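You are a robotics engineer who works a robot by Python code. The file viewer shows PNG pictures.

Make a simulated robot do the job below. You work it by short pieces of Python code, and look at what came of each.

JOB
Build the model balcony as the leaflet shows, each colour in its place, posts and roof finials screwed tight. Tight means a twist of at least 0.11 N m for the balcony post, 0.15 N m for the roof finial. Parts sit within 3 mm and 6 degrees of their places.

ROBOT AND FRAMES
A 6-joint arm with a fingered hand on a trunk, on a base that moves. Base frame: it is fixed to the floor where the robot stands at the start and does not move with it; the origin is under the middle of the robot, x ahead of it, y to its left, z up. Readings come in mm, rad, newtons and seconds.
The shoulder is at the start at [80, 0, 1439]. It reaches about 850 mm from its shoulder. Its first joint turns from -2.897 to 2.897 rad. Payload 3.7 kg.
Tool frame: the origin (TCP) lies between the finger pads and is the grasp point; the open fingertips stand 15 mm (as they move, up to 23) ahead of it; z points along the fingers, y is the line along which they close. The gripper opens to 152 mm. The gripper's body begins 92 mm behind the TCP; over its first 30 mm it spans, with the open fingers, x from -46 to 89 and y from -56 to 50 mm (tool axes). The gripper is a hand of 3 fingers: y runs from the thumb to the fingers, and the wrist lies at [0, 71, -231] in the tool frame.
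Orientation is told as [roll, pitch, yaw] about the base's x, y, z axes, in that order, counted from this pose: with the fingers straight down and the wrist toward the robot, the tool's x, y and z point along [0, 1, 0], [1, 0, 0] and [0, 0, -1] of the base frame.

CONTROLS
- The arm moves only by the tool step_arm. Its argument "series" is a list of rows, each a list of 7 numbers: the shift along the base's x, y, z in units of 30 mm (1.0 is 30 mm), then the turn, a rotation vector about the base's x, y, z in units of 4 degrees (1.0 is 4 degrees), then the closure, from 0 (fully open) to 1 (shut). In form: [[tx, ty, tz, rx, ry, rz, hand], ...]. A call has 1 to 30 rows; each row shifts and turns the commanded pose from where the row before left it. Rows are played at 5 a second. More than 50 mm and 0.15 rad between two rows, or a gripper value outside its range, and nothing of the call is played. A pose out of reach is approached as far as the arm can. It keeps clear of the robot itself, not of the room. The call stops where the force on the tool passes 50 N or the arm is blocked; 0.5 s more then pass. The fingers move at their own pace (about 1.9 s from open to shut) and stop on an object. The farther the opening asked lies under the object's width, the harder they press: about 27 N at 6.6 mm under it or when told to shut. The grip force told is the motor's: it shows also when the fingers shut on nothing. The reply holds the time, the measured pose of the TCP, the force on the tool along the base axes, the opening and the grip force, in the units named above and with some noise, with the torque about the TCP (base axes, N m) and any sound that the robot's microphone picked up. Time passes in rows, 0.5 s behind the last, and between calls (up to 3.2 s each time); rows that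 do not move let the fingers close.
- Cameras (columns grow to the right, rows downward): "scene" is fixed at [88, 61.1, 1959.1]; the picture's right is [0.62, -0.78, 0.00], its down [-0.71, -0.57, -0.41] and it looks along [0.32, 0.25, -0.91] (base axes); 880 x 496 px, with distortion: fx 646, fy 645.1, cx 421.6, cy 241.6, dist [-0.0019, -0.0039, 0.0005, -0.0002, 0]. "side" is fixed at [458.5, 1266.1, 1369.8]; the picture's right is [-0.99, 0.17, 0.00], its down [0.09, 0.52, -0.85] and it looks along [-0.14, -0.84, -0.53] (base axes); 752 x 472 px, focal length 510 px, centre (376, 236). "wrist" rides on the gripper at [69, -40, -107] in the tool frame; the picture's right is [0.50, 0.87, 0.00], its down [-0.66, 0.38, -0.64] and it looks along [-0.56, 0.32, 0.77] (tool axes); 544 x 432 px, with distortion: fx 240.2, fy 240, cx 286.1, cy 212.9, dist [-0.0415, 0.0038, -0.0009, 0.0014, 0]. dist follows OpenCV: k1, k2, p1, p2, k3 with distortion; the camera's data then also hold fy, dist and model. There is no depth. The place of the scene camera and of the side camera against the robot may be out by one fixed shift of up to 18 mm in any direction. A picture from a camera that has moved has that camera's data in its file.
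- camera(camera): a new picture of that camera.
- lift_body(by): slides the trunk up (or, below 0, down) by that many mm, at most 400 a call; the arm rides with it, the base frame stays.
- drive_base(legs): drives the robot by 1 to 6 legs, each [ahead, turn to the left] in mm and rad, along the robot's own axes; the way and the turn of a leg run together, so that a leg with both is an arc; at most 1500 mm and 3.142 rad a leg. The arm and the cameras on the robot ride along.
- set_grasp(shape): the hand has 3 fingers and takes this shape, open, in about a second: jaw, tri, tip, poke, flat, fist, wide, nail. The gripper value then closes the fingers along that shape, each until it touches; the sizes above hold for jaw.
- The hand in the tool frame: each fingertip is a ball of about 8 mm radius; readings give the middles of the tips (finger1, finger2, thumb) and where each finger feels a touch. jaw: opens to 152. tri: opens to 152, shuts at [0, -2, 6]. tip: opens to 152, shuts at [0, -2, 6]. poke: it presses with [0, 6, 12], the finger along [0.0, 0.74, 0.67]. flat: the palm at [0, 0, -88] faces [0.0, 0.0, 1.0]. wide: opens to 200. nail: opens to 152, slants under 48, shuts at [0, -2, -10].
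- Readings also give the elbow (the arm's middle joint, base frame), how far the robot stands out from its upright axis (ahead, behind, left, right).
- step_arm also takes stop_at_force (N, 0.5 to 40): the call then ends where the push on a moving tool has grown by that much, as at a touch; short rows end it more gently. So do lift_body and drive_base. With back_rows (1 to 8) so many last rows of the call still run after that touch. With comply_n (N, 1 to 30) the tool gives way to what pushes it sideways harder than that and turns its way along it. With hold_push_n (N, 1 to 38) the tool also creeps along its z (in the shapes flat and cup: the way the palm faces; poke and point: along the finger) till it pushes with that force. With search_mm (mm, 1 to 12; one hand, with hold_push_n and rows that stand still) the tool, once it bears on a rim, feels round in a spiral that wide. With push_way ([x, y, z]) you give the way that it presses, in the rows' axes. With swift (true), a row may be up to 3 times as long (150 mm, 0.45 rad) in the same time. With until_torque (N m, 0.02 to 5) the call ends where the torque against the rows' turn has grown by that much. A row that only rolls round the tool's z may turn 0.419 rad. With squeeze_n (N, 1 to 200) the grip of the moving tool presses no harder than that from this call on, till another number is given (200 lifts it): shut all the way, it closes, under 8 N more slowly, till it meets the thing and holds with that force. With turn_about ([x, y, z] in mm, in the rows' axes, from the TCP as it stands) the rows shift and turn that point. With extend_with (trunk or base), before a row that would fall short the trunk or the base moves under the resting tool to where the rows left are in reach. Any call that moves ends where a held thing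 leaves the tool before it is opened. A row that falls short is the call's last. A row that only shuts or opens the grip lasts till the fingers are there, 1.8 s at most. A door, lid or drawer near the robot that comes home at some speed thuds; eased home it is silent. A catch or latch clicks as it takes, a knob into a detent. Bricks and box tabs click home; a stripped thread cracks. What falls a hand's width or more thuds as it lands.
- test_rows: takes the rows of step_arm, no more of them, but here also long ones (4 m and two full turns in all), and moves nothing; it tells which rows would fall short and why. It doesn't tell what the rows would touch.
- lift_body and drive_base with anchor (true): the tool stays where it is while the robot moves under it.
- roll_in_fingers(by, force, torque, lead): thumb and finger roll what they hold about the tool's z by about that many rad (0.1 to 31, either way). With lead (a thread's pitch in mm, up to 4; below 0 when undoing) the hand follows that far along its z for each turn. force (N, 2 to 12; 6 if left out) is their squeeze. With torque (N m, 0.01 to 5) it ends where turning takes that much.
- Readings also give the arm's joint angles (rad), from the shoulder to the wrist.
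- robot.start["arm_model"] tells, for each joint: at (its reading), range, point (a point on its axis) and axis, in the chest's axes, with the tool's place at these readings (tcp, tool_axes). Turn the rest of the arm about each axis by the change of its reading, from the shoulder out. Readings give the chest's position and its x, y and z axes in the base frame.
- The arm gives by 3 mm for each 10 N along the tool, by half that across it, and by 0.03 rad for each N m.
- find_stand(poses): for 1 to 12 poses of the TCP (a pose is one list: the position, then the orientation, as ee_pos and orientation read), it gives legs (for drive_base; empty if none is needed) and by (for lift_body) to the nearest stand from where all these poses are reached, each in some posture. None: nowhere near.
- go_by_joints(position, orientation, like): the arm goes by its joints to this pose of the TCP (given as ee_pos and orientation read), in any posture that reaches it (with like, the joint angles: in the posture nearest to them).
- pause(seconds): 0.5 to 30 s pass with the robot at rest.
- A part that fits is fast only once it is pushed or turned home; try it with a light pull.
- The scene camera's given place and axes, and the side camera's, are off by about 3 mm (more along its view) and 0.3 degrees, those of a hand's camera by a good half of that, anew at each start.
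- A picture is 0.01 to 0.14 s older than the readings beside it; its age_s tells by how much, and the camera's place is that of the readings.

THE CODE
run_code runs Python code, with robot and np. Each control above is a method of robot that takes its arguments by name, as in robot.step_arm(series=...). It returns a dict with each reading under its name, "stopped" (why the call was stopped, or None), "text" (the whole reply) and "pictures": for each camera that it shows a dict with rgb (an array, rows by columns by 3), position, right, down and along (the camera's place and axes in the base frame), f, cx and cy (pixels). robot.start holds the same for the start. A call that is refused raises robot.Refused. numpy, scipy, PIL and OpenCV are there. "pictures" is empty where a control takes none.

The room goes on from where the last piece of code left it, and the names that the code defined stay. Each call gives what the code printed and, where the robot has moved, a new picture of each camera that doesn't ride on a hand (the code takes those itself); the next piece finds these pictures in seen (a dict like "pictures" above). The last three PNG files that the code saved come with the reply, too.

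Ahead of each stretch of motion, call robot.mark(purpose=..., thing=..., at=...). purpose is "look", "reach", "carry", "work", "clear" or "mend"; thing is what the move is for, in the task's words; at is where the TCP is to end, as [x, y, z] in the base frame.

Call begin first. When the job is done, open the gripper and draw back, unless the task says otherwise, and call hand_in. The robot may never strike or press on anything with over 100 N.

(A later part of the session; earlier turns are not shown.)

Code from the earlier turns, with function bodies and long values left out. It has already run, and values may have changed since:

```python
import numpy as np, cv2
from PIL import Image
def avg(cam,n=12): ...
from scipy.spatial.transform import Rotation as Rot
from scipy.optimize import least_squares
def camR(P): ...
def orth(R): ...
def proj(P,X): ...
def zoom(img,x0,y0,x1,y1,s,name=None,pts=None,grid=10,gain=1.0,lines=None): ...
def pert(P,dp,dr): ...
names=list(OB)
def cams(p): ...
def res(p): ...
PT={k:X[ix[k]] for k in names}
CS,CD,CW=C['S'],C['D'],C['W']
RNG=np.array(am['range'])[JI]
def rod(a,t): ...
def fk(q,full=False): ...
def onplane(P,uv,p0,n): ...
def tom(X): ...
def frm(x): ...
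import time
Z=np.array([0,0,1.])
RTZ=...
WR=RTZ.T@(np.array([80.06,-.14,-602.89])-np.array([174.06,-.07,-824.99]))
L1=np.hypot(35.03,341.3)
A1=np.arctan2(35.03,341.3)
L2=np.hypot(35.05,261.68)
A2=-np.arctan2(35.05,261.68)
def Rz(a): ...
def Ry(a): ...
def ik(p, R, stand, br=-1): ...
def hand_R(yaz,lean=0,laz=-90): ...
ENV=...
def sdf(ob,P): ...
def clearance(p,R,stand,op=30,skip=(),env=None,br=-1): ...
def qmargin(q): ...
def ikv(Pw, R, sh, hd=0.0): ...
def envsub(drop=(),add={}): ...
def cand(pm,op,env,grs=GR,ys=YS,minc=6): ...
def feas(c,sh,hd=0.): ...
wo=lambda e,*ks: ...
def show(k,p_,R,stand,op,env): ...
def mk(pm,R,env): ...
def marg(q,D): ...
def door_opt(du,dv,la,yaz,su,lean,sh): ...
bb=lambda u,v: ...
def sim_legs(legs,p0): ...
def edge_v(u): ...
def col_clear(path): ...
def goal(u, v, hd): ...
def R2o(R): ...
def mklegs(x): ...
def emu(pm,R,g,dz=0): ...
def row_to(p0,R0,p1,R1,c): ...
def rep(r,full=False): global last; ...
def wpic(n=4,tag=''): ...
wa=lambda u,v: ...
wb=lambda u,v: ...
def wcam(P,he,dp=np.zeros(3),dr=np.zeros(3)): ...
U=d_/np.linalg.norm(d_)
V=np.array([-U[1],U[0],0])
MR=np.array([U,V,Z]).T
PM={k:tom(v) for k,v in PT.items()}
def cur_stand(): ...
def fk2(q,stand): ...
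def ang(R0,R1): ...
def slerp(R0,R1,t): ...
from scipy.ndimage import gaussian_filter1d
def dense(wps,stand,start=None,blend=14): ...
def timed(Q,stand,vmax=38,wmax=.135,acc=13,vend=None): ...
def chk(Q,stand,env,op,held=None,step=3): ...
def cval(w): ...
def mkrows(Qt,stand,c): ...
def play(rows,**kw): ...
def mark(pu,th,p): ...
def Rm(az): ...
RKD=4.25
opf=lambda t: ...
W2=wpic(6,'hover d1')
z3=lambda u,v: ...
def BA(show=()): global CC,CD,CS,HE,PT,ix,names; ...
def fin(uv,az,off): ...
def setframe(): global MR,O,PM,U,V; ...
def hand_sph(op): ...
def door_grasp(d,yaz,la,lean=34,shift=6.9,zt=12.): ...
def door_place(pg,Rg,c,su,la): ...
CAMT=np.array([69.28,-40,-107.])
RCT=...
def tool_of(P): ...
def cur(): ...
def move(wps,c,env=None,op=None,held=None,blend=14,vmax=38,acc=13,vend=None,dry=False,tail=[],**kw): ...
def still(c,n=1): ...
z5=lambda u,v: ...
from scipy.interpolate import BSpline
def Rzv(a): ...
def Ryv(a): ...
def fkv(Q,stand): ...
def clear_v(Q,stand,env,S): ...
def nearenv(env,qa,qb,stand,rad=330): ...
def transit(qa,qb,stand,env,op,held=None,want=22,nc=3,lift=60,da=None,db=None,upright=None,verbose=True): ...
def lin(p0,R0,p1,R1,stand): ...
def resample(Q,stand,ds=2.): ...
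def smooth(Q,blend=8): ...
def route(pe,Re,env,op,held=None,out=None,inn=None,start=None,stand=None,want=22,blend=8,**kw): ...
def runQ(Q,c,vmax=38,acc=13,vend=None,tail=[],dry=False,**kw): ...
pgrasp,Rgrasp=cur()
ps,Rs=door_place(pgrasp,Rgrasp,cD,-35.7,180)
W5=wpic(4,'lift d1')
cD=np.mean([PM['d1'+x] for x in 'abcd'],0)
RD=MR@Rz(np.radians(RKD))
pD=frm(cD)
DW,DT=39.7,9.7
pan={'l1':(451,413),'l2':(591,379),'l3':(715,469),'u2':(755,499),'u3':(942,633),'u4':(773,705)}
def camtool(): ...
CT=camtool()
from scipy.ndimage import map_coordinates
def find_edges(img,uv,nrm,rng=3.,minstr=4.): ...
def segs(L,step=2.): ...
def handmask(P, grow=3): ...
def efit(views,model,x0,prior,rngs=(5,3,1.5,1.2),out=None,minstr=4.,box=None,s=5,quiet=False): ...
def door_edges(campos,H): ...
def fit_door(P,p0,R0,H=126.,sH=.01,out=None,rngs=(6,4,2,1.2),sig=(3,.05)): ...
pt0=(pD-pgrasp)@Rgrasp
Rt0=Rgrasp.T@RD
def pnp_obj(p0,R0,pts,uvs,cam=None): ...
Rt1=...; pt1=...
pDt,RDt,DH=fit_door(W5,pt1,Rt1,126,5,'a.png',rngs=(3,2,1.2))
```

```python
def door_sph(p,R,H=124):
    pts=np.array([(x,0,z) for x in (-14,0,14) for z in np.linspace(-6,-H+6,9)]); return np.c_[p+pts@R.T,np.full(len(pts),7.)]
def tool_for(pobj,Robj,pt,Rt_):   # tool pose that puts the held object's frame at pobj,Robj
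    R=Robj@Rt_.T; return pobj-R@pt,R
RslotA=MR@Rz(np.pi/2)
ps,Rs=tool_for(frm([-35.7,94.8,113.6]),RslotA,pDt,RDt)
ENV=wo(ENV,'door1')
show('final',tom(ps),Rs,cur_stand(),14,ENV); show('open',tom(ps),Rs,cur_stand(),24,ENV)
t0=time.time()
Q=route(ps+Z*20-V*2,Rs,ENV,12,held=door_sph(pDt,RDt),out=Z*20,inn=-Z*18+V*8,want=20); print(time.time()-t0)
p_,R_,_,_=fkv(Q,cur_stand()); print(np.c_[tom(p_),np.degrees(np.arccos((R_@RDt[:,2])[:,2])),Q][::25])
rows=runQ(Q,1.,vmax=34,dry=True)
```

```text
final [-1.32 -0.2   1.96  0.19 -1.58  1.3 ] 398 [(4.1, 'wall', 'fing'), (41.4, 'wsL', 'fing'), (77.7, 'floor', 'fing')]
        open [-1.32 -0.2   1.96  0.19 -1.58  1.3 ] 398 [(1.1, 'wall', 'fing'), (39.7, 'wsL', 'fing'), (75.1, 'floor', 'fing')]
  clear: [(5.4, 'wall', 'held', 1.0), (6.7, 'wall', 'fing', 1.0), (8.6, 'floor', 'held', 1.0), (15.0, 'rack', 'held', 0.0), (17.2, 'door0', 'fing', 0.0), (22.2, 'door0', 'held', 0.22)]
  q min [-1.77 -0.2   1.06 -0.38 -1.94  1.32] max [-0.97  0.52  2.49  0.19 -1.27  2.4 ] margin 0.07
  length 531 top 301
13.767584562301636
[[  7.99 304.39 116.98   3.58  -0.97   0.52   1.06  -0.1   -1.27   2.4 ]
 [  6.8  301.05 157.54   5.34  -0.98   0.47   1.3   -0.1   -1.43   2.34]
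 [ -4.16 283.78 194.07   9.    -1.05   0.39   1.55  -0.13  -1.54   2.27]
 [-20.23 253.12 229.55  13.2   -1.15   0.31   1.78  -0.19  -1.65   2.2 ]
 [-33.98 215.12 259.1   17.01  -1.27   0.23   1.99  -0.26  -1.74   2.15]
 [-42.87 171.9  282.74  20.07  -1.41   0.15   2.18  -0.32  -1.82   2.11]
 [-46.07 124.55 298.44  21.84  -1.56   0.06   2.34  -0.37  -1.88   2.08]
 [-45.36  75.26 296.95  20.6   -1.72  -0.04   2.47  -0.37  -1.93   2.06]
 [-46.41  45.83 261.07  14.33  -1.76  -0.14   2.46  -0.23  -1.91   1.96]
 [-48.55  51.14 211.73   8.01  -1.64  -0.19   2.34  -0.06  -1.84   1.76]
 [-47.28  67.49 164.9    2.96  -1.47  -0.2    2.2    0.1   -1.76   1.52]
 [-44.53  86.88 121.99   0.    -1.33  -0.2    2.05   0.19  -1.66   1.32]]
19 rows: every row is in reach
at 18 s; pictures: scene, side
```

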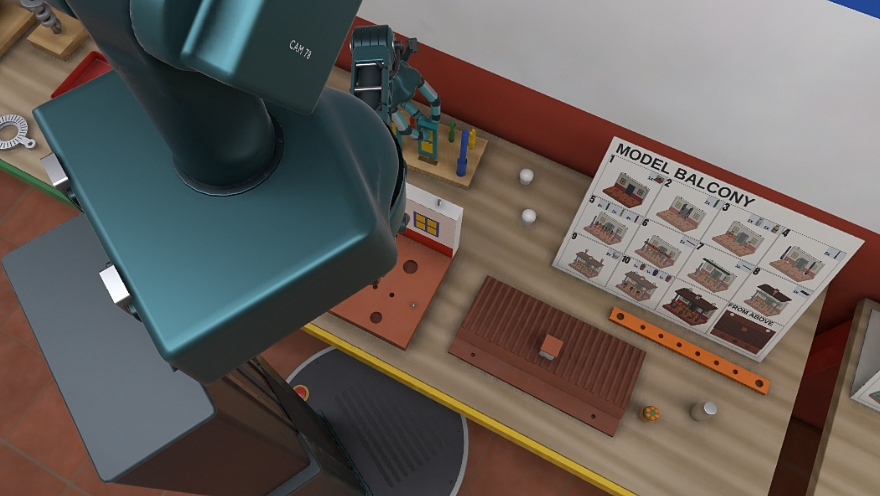

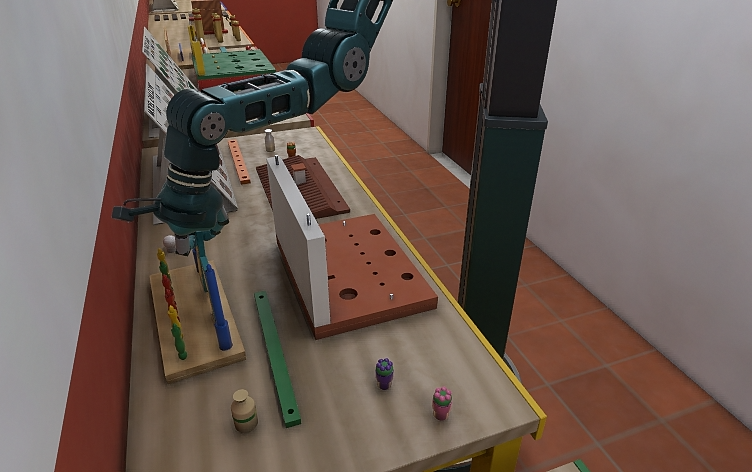

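```python
Q=route(ps+Z*22-V*7,Rs,ENV,12,held=door_sph(pDt,RDt),out=Z*20,inn=-Z*18+V*6,want=22)
runQ(Q,1.,vmax=32,acc=10); print(last['fingertips'])
W6=wpic(4,'hover slot L')
pDt2,RDt2,_=fit_door(W6,pDt,RDt,124.1,.01,'b.png'); print(pDt2-pDt,np.degrees(Rot.from_matrix(RDt.T@RDt2).as_rotvec()))
zoom(W6['rgb'],0,0,544,432,3,'a.png',grid=20,pts=proj(wcam(W6,HE),[PT[k] for k in names if (PT[k]-W6['position'])@W6['along']>30]))
```

```text
clear: [(10.4, 'wall', 'held', 1.0), (10.6, 'floor', 'held', 1.0), (11.7, 'wall', 'fing', 1.0), (15.0, 'rack', 'held', 0.0), (17.2, 'door0', 'fing', 0.0), (26.0, 'door0', 'held', 0.21)]
  q min [-1.79 -0.21  1.06 -0.31 -1.94  1.34] max [-0.97  0.52  2.49  0.18 -1.27  2.4 ] margin 0.07
  length 547 top 303
21 rows: every row is in reach
t 22.8 m [-44.62  82.24 120.83] F [0.8, -0.2, 0.2] T [-0.02, 0.0, -0.03] w 11.6 g 17.4 stop None
    ['touch: [-, [-10.6, 6.3, 6.3], [-1.1, -2.7, 2.9]]', "joints allow a turn about the tool's z of: [1.396, -0.524]"]
[[5.4, 2.5, 3.3], [-15.2, 9.1, 6.7], [-0.4, -6.4, 3.3]]
  efit n 202 med 0.15 inl 0.96 x [ -0.85   1.39   1.65   3.42   1.26  -0.67 124.1 ] sd [0.25 0.21 0.34 0.28 0.27 0.25 0.01]
[-0.85  1.39  1.65] [1.15 1.37 1.14]
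at 23 s; pictures: scene, side, b.png, a.png
```

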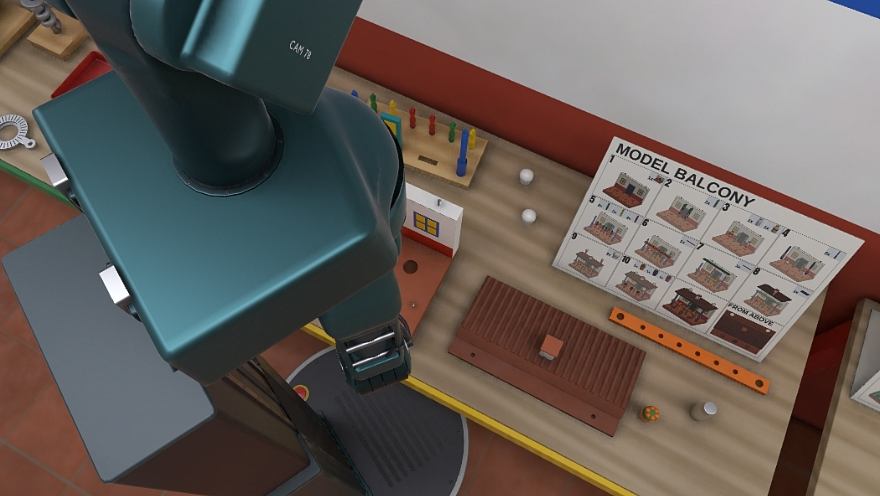

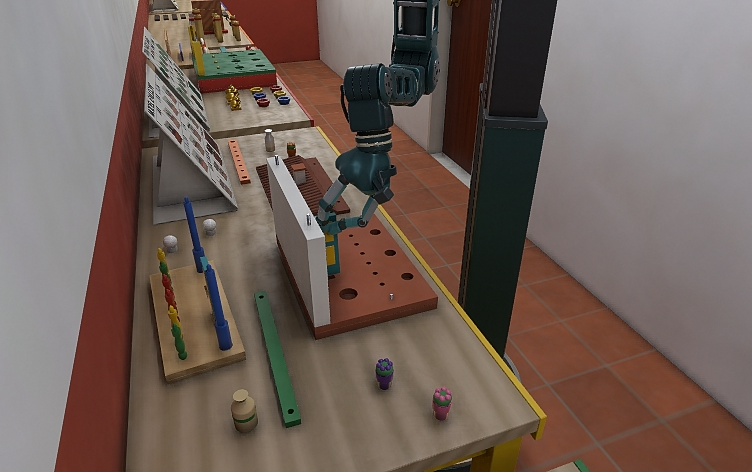

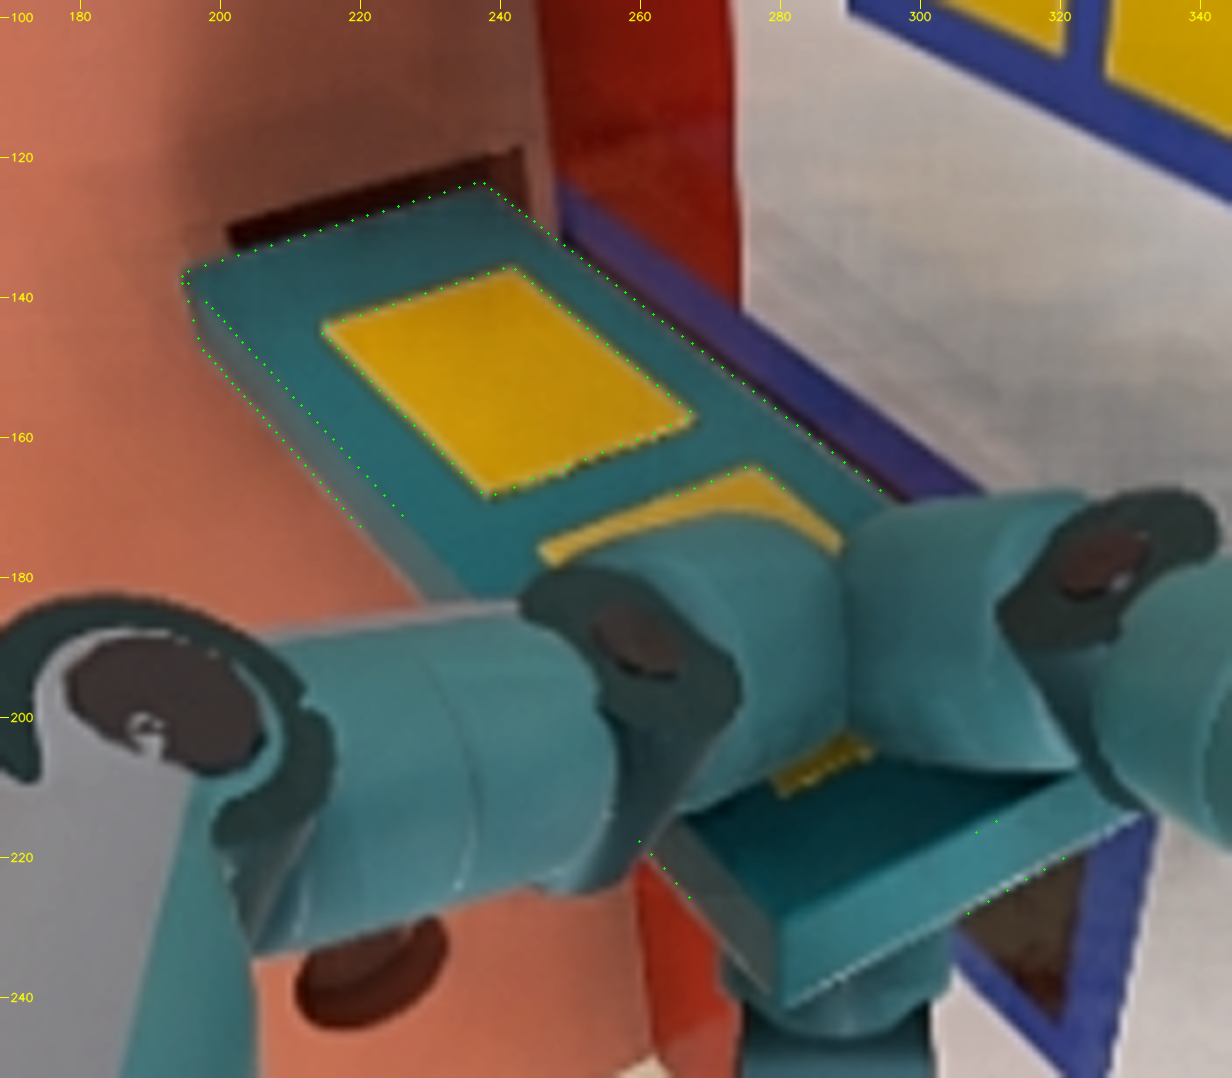

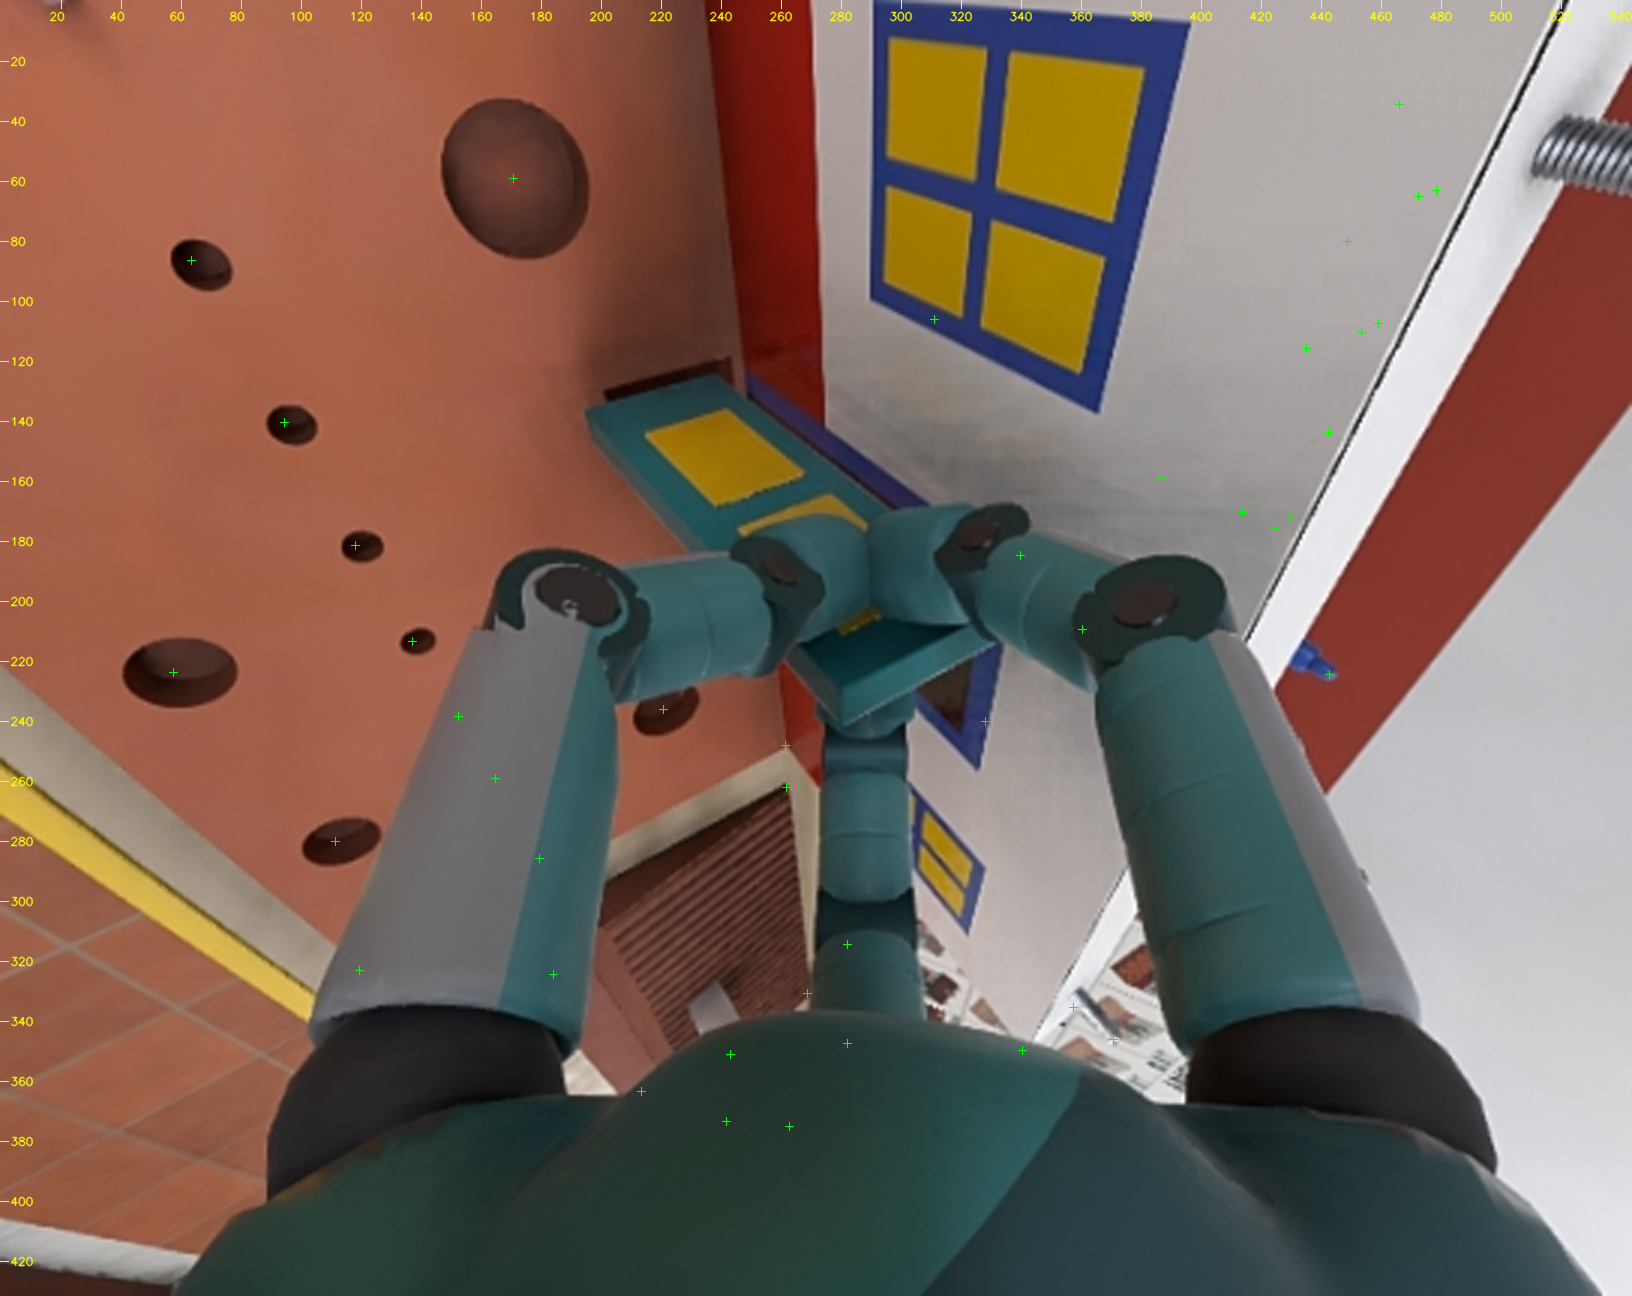

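```python
def circ(c,r,step=1.5,a0=0,a1=360):
    n=max(12,int(np.radians(a1-a0)*r/step)); a=np.radians(a0+(a1-a0)*(np.arange(n)+.5)/n)
    return np.array(c)+r*np.c_[np.cos(a),np.sin(a),0*a],np.c_[-np.sin(a),np.cos(a),0*a]
HU=[-89.66,-53.8,-17.93,17.93,53.8,89.66]
FH={**{'h%d'%i:[HU[i],0,4.9] for i in range(6)},'p0':[-84.63,-52.8,11.3],'p1':[0,-52.8,11.3],'p2':[84.63,-52.8,11.3],'sackh':[-94.65,66.8,16.7],'canh':[94.65,66.8,14.8]}
SL=dict(u=35.7,w=5.3,v0=74.2,v1=115.5)
def floor_edges(skip=(),FH_=None,SL_=None,extra=True):
    FH_=FH_ or FH; S_=SL_ or SL; P=[];T=[]
    for k,(u,v,r) in FH_.items():
        if k in skip: continue
        n={'h':20,'p':36,'s':44,'c':40}[k[0]]; a=2*np.pi*(np.arange(n)+.5)/n
        P.append(np.array([u,v,0])+r*np.c_[np.cos(a),np.sin(a),0*a]);T.append(np.c_[-np.sin(a),np.cos(a),0*a])
    for k,sg in (('slotL',-1),('slotR',1)):
        if k in skip: continue
        u0,u1=sg*S_['u']-S_['w'],sg*S_['u']+S_['w']
        for a,b,n in [((u0,S_['v0'],0),(u0,S_['v1'],0),14),((u1,S_['v0'],0),(u1,S_['v1'],0),14),((u0,S_['v0'],0),(u1,S_['v0'],0),4),((u0,S_['v1'],0),(u1,S_['v1'],0),4)]:
            a,b=np.array(a,float),np.array(b,float); P.append(a+(b-a)*((np.arange(n)+.7)/(n+.4))[:,None]);T.append(np.tile((b-a)/np.linalg.norm(b-a),(n,1)))
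    return np.vstack(P),np.vstack(T)
def hullmask(m,cam,pts,grow=2):
    pts=np.array(pts,float); pts=pts[(pts-cam['position'])@cam['along']>15]
    if len(pts)<3: return m
    c=(pts-cam['position'])@camR(cam).T; pts=pts[np.hypot(c[:,0],c[:,1])/c[:,2]<2.3]
    if len(pts)<3: return m
    h=cv2.convexHull(np.int32(np.clip(proj(cam,pts),-3000,3000))); cv2.fillConvexPoly(m,h,1); cv2.polylines(m,[h],True,1,2*grow+1); return m
def boxpts(p,R,lo,hi): return p+np.array([[x,y,z] for x in (lo[0],hi[0]) for y in (lo[1],hi[1]) for z in (lo[2],hi[2])])@R.T
m6=hullmask(handmask(W6),CT,boxpts(pDt2,RDt2,(-20,-5,-124),(20,5,0)))
cam0=wcam(W6,HE)
def model(x,j):
    F={k:[v[0],v[1],v[2]+x[6+{'h':0,'p':1,'s':2,'c':3}[k[0]]]] for k,v in FH.items()}
    P,T=floor_edges(('slotR',),F,dict(u=35.7,w=5.3+x[10],v0=74.2+x[11],v1=115.5+x[12])); return frm(P),T@MR.T,pert(cam0,x[:3],x[3:6]/1000)
x=efit([(W6['f32'],m6)],model,np.zeros(13),[2,2,2,2,2,2]+[1]*7,(6,4,2,1.2),'a.png')
C6=pert(cam0,x[:3],x[3:6]/1000); print(x[:3]@MR)
D1=avg('side',6)
```

```text
efit n 171 med 0.08 inl 1.00 x [-1.4   0.62  0.37  1.86 -0.79 -2.45 -0.02  0.22 -0.19 -0.66  0.33 -0.   -0.26] sd [0.33 0.26 0.2  1.34 1.46 0.52 0.03 0.05 0.03 0.2  0.1  1.   0.24]
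[-0.88 -1.25  0.37]
at 23 s; pictures: a.png
```

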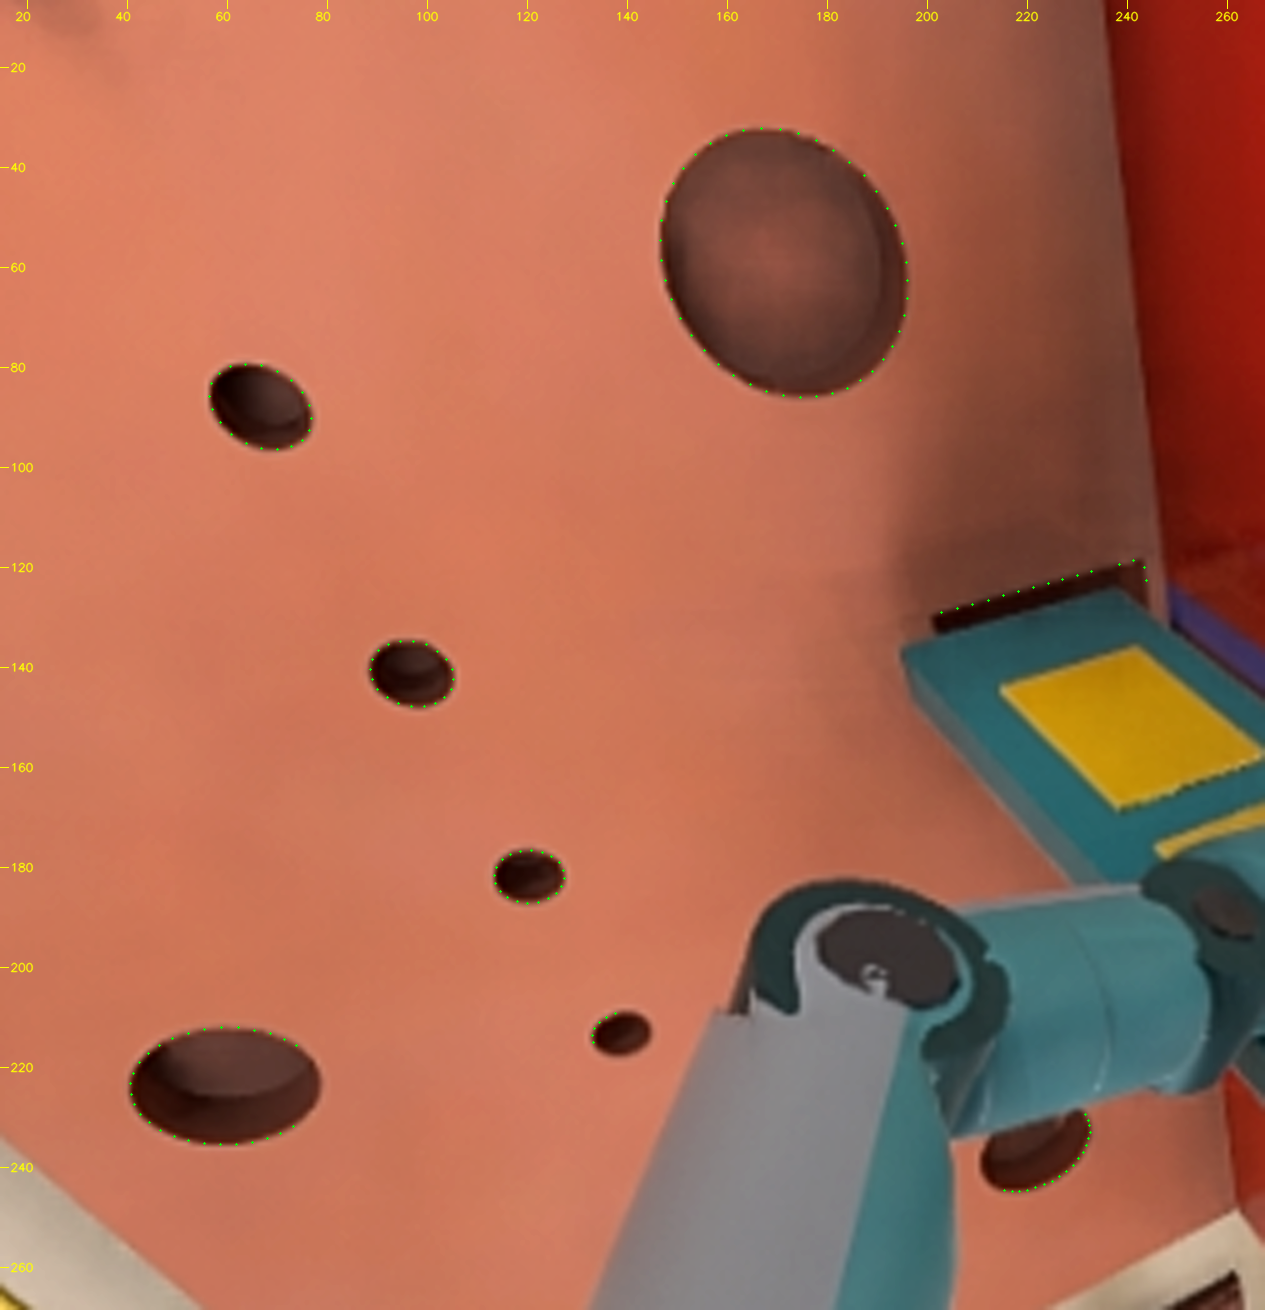

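```python
FH['sackh'][2]=16.5;FH['canh'][2]=14.3
for k in('p0','p1','p2'):FH[k][2]=11.5
def tool_true(Cw):  # tool pose implied by a located wrist camera
    R=orth(camR(Cw)).T@orth(camR(CT)); return Cw['position']-R@CT['position'],R
def locate(P,mask,skip=(),out=None,rngs=(6,4,2,1.2)):
    cam0=wcam(P,HE); Pm,Tm=floor_edges(skip); Pw,Tw=frm(Pm),Tm@MR.T
    x=efit([(P['f32'],mask)],lambda x,j:(Pw,Tw,pert(cam0,x[:3],x[3:6]/1000)),np.zeros(6),[1.5]*3+[1.5]*3,rngs,out)
    return pert(cam0,x[:3],x[3:6]/1000)
pT,RT_=tool_true(C6)
for a_,b_ in((pDt,RDt),(pDt2,RDt2)):
    pw=pT+RT_@a_; Rw=RT_@b_; print('top',tom(pw),'bottom',tom(pw-Rw[:,2]*124.1),'rot',np.degrees(Rot.from_matrix(MR.T@Rw@RslotA.T@MR).as_rotvec()),'mid-plane at tips',(a_-[0,0,5])@b_[:,1]*-1)
pw=pT+RT_@pDt2; Rw=RT_@RDt2
Pm,Tm=segs(door_edges((CD['position']-pw)@Rw,124.1),4.)
zoom(D1['rgb'],305,195,365,295,13,'a.png',pts=proj(CD,pw+Pm@Rw.T),gain=1.3)
```

```text
top [-35.82  86.19 133.99] bottom [-36.01  86.56   9.89] rot [ 0.17  0.09 -0.42] mid-plane at tips 8.426132517532595
top [-34.26  87.7  133.17] bottom [-36.94  85.12   9.13] rot [-1.19  1.24  0.72] mid-plane at tips 9.704487429925106
at 23 s; pictures: a.png
```

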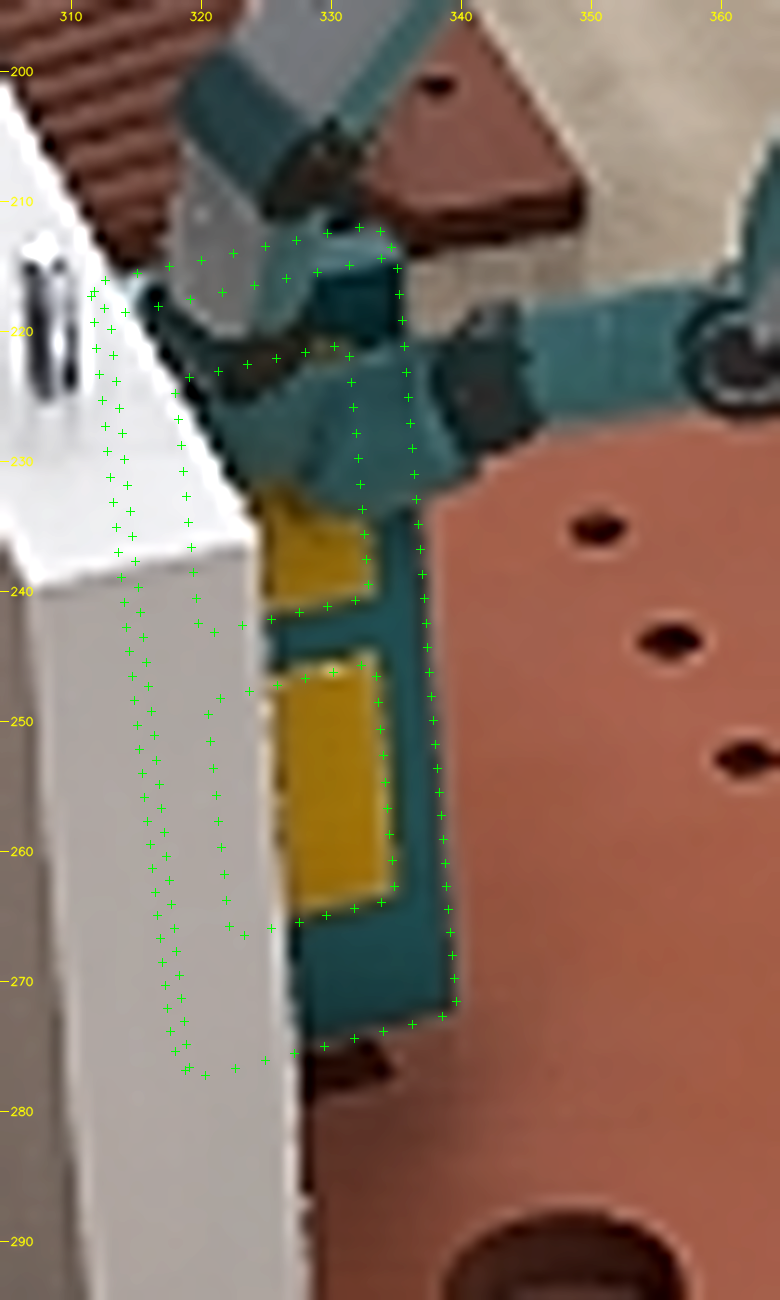

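```python
def nudge(pT,RT_,pgoal,Rgoal,c,n=2,**kw):
    rows=[row_to(pT+(pgoal-pT)*i/n,slerp(RT_,Rgoal,i/n),pT+(pgoal-pT)*(i+1)/n,slerp(RT_,Rgoal,(i+1)/n),c) for i in range(n)]
    return play([[float(x) for x in r_] for r_ in rows],**kw)
def door_look(su,pDt,RDt,skip,out='a.png'):
    P=wpic(5,'door'); a_,b_,_=fit_door(P,pDt,RDt,124.1,.01,None,rngs=(4,2,1.2),sig=(1.,.02))
    m=hullmask(handmask(P),CT,boxpts(a_,b_,(-20,-5,-124),(20,5,0)),1); Cw=locate(P,m,skip); pT,RT_=tool_true(Cw)
    pw=pT+RT_@a_; Rw=RT_@b_; print('top',tom(pw),'bottom',tom(pw-Rw[:,2]*124.1),'axes',np.round(MR.T@Rw*57.3,1)[:,[0,2]].T.tolist())
    c=proj(Cw,frm([su,95,0]))[0].astype(int)
    sl=frm([[su-5.5,74.2,0],[su+5.5,74.2,0],[su+5.5,115.4,0],[su-5.5,115.4,0]])
    zoom(P['rgb'],c[0]-55,c[1]-40,c[0]+55,c[1]+50,11,out,pts=np.vstack([proj(Cw,sl),proj(CT,boxpts(a_,b_,(-DW/2,-DT/2,-124.1),(DW/2,DT/2,-124.1)))]),gain=1.6)
    return a_,b_,pT,RT_
pDt,RDt=pDt2,RDt2
pgo,Rgo=tool_for(frm([-35.7,94.8,124.1+3]),RslotA,pDt,RDt)
nudge(pT,RT_,pgo,Rgo,1.,3)
pDt,RDt,pT,RT_=door_look(-35.7,pDt,RDt,('slotR','slotL'))
```

```text
t 23.9 m [-46.03  91.41 115.73] F [-0.7, 0.5, -1.3] T [-0.03, 0.02, -0.01] w 11.6 g 18.0 stop None
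    ['touch: [-, [-9.1, 5.4, 6.0], [-0.9, -2.7, 3.2]]', "joints allow a turn about the tool's z of: [1.396, -0.524]"]
  efit n 201 med 0.14 inl 0.94 x [  0.14  -0.19  -0.43  -0.21  -0.26   0.45 124.1 ] sd [0.24 0.2  0.32 0.26 0.25 0.23 0.01]
  efit n 157 med 0.08 inl 1.00 x [-0.87  0.38 -0.24  1.44  0.51  1.54] sd [0.21 0.19 0.18 1.04 0.96 0.41]
top [-36.05  95.16 128.06] bottom [-36.06  95.03   3.96] axes [[0.2, 57.3, -0.1], [0.0, 0.1, 57.3]]
at 24 s; pictures: scene, side, a.png
```

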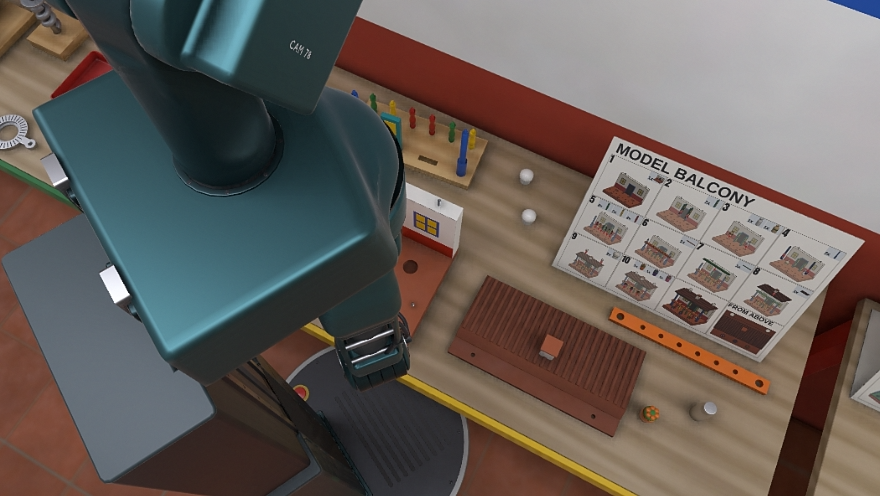

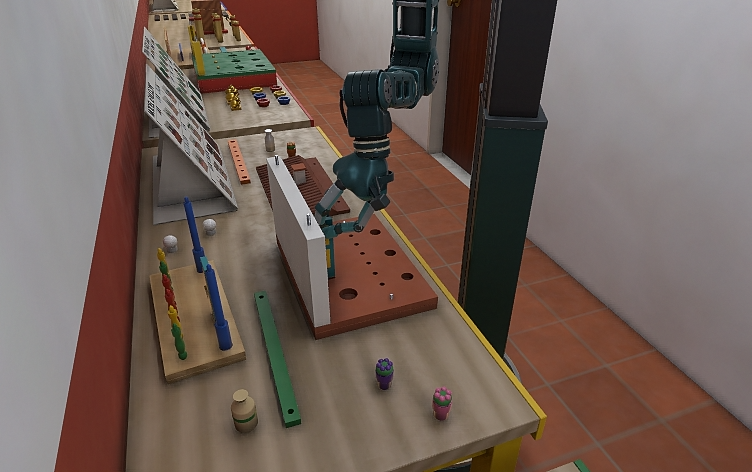

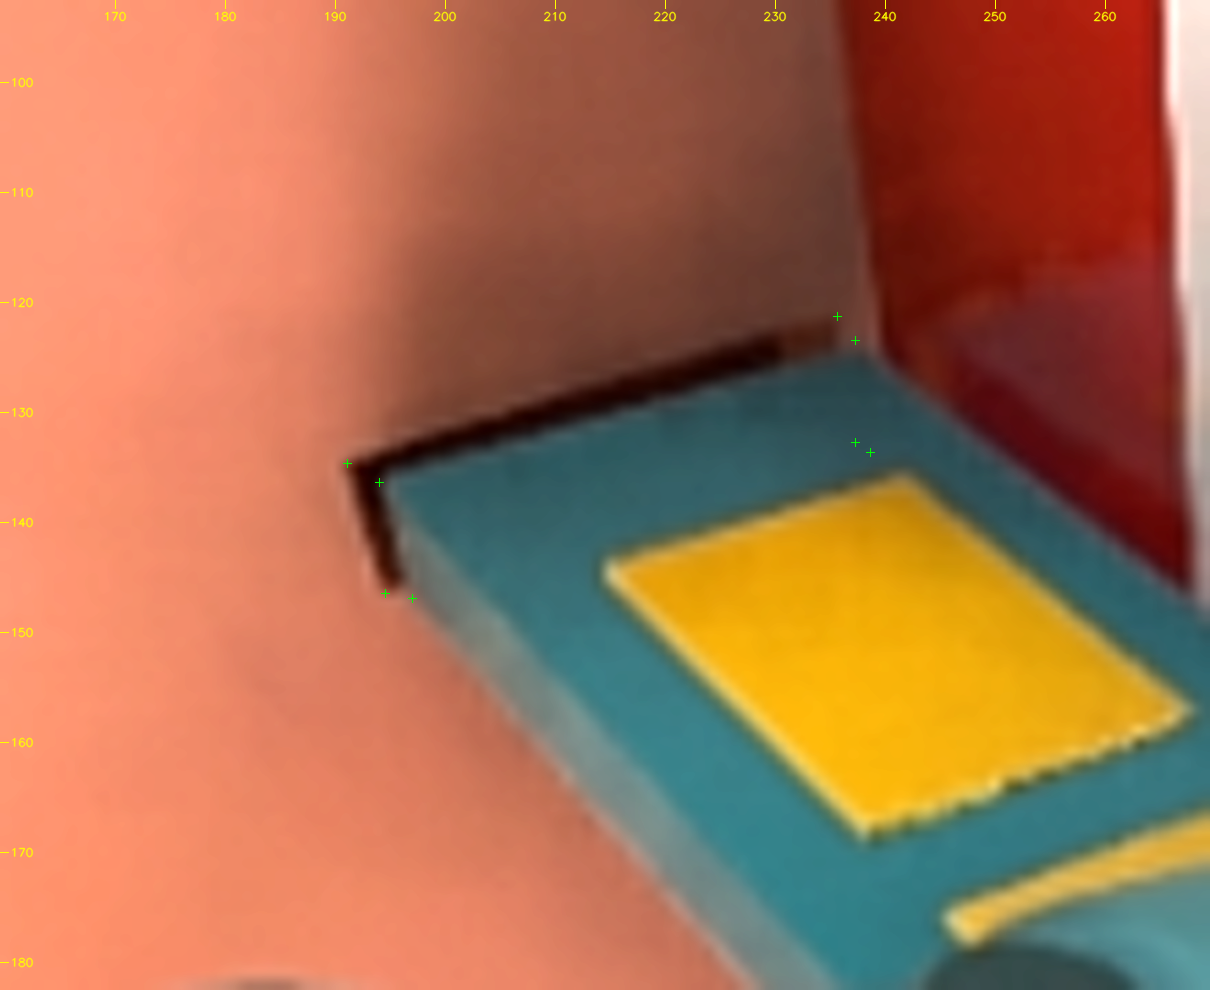

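```python
def shift(d,c,n=1): return [[float(x) for x in np.array(d)/30/n]+[0,0,0,float(c)] for _ in range(n)]
mark('work','door leaf',cur()[0]-Z*14)
z0=cur()[0]
play(shift(U*.2-V*.2-Z*2,1.)+shift(-Z*16,1.,8),stop_at_force=5); print(tom(cur()[0])-tom(z0),last['fingertips'])
pDt,RDt,pT,RT_=door_look(-35.7,pDt,RDt,('slotR','slotL'))
```

```text
t 26.0 m [-45.47  89.66  98.33] F [-0.3, -0.1, 2.6] T [-0.03, -0.01, -0.01] w 11.7 g 17.9 stop None
    ['touch: [-, [-10.8, 6.1, 5.8], [-0.5, -2.8, 2.3]]', "joints allow a turn about the tool's z of: [1.222, -0.698]"]
[  0.63   0.5  -16.77] [[5.4, 2.5, 3.3], [-15.2, 9.1, 6.7], [-0.4, -6.4, 3.3]]
  efit n 174 med 0.13 inl 0.86 x [  0.32   0.04   0.14   0.06   0.37  -2.74 124.1 ] sd [0.25 0.2  0.32 0.31 0.27 0.3  0.01]
  efit n 170 med 0.08 inl 1.00 x [-2.    1.05  0.14  1.74 -1.12  1.59] sd [0.19 0.14 0.16 0.87 0.91 0.39]
top [-36.56  95.08 111.77] bottom [-34.9   95.02 -12.32] axes [[-1.3, 57.3, -0.0], [-0.8, 0.0, 57.3]]
at 26 s; pictures: scene, side, a.png
```

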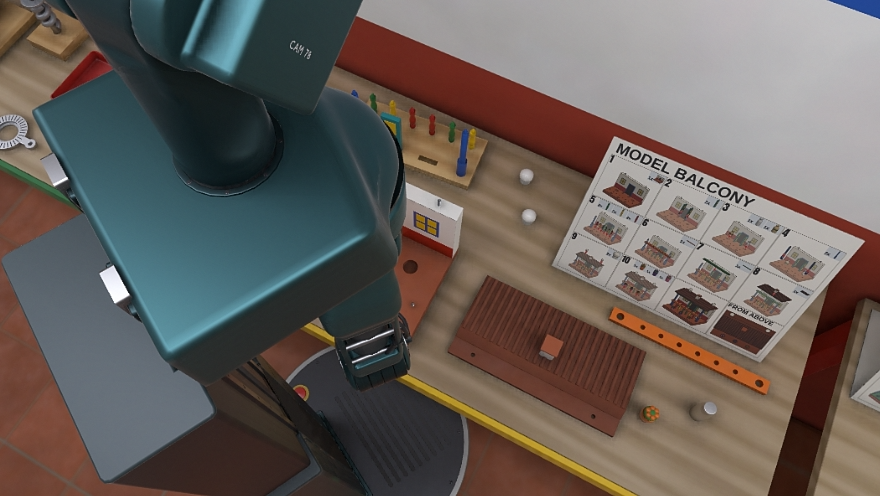

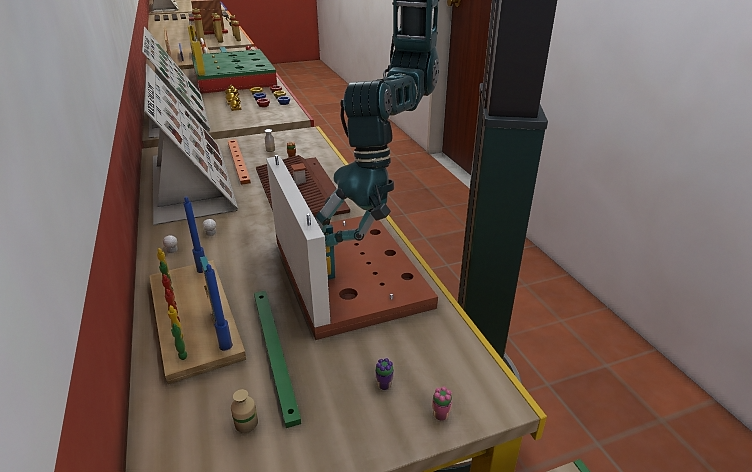

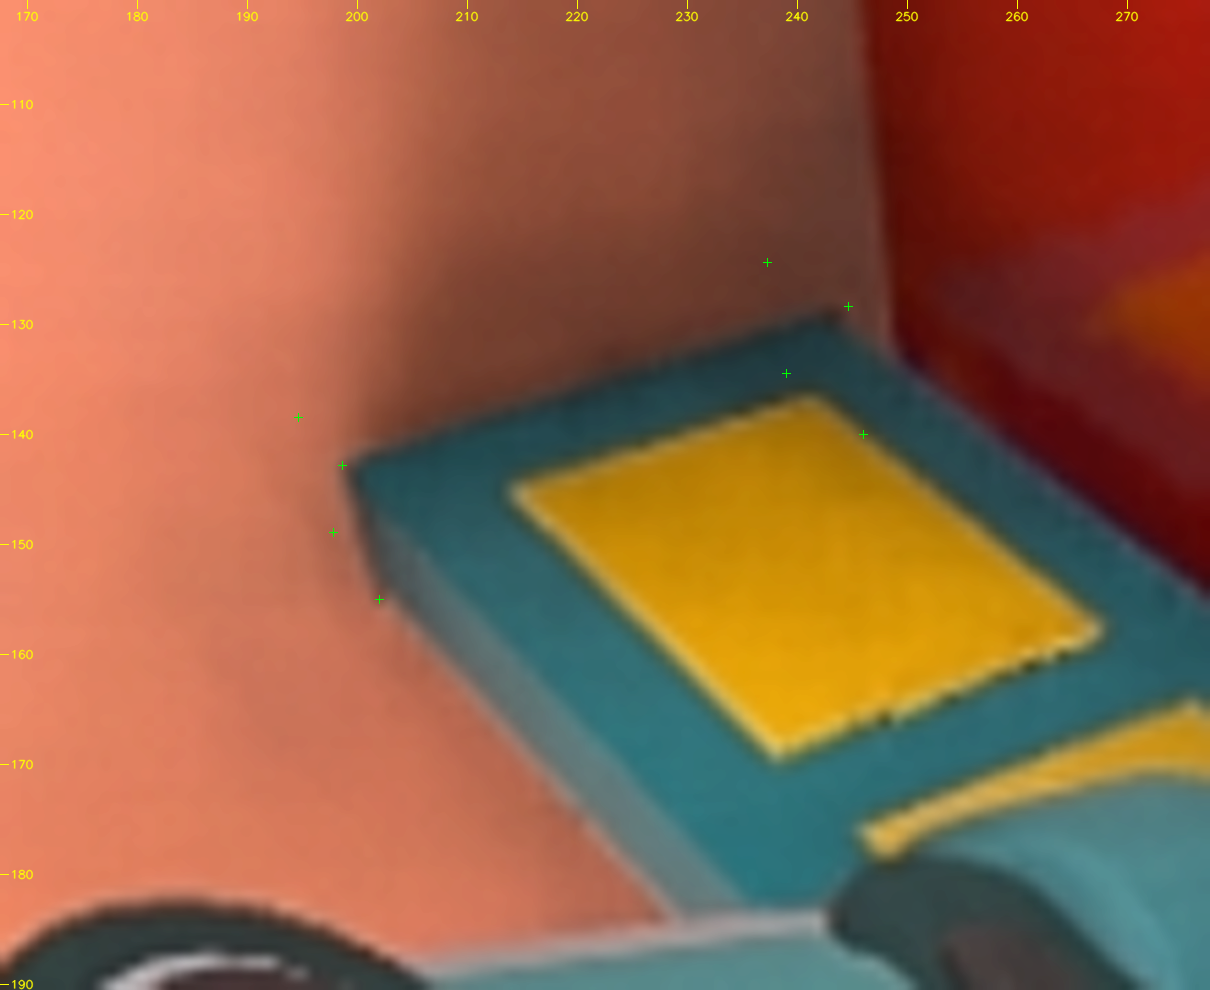

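```python
z0=cur()[0]
play(shift(-Z*6,1.,6),stop_at_force=10); print(tom(cur()[0])-tom(z0),last['fingertips'])
pDt,RDt,pT,RT_=door_look(-35.7,pDt,RDt,('slotR','slotL'))
```

```text
t 27.7 m [-45.92  89.44  98.03] F [-0.7, -0.1, 3.0] T [-0.03, -0.01, 0.0] w 12.0 g 18.1 stop stopped in row 6: the force on the tool changed by as much as was asked; the commanded pose now lies on the row's line, as far along as the tool got
    ['touch: [-, [-10.7, 6.0, 5.7], [-1.4, -3.2, 3.5]]', "joints allow a turn about the tool's z of: [1.222, -0.698]", "stopped in row 6: the force on the tool changed by as much as was asked; the commanded pose now lies on the row's line, as far along as the tool got"]
[-1.72 -1.22 -0.6 ] [[5.4, 2.5, 3.3], [-15.2, 9.1, 6.7], [-0.3, -5.6, 2.0]]
  efit n 174 med 0.13 inl 0.86 x [ -0.13   0.38  -0.11   0.3   -0.71   0.73 124.1 ] sd [0.25 0.19 0.3  0.28 0.29 0.29 0.01]
  efit n 170 med 0.08 inl 1.00 x [-0.96  0.1   0.28  0.77 -1.68  2.57] sd [0.19 0.13 0.15 0.8  0.93 0.39]
top [-36.84  94.89 111.74] bottom [-35.15  94.83 -12.35] axes [[-0.9, 57.3, -0.0], [-0.8, 0.0, 57.3]]
at 28 s; pictures: scene, side, a.png
```

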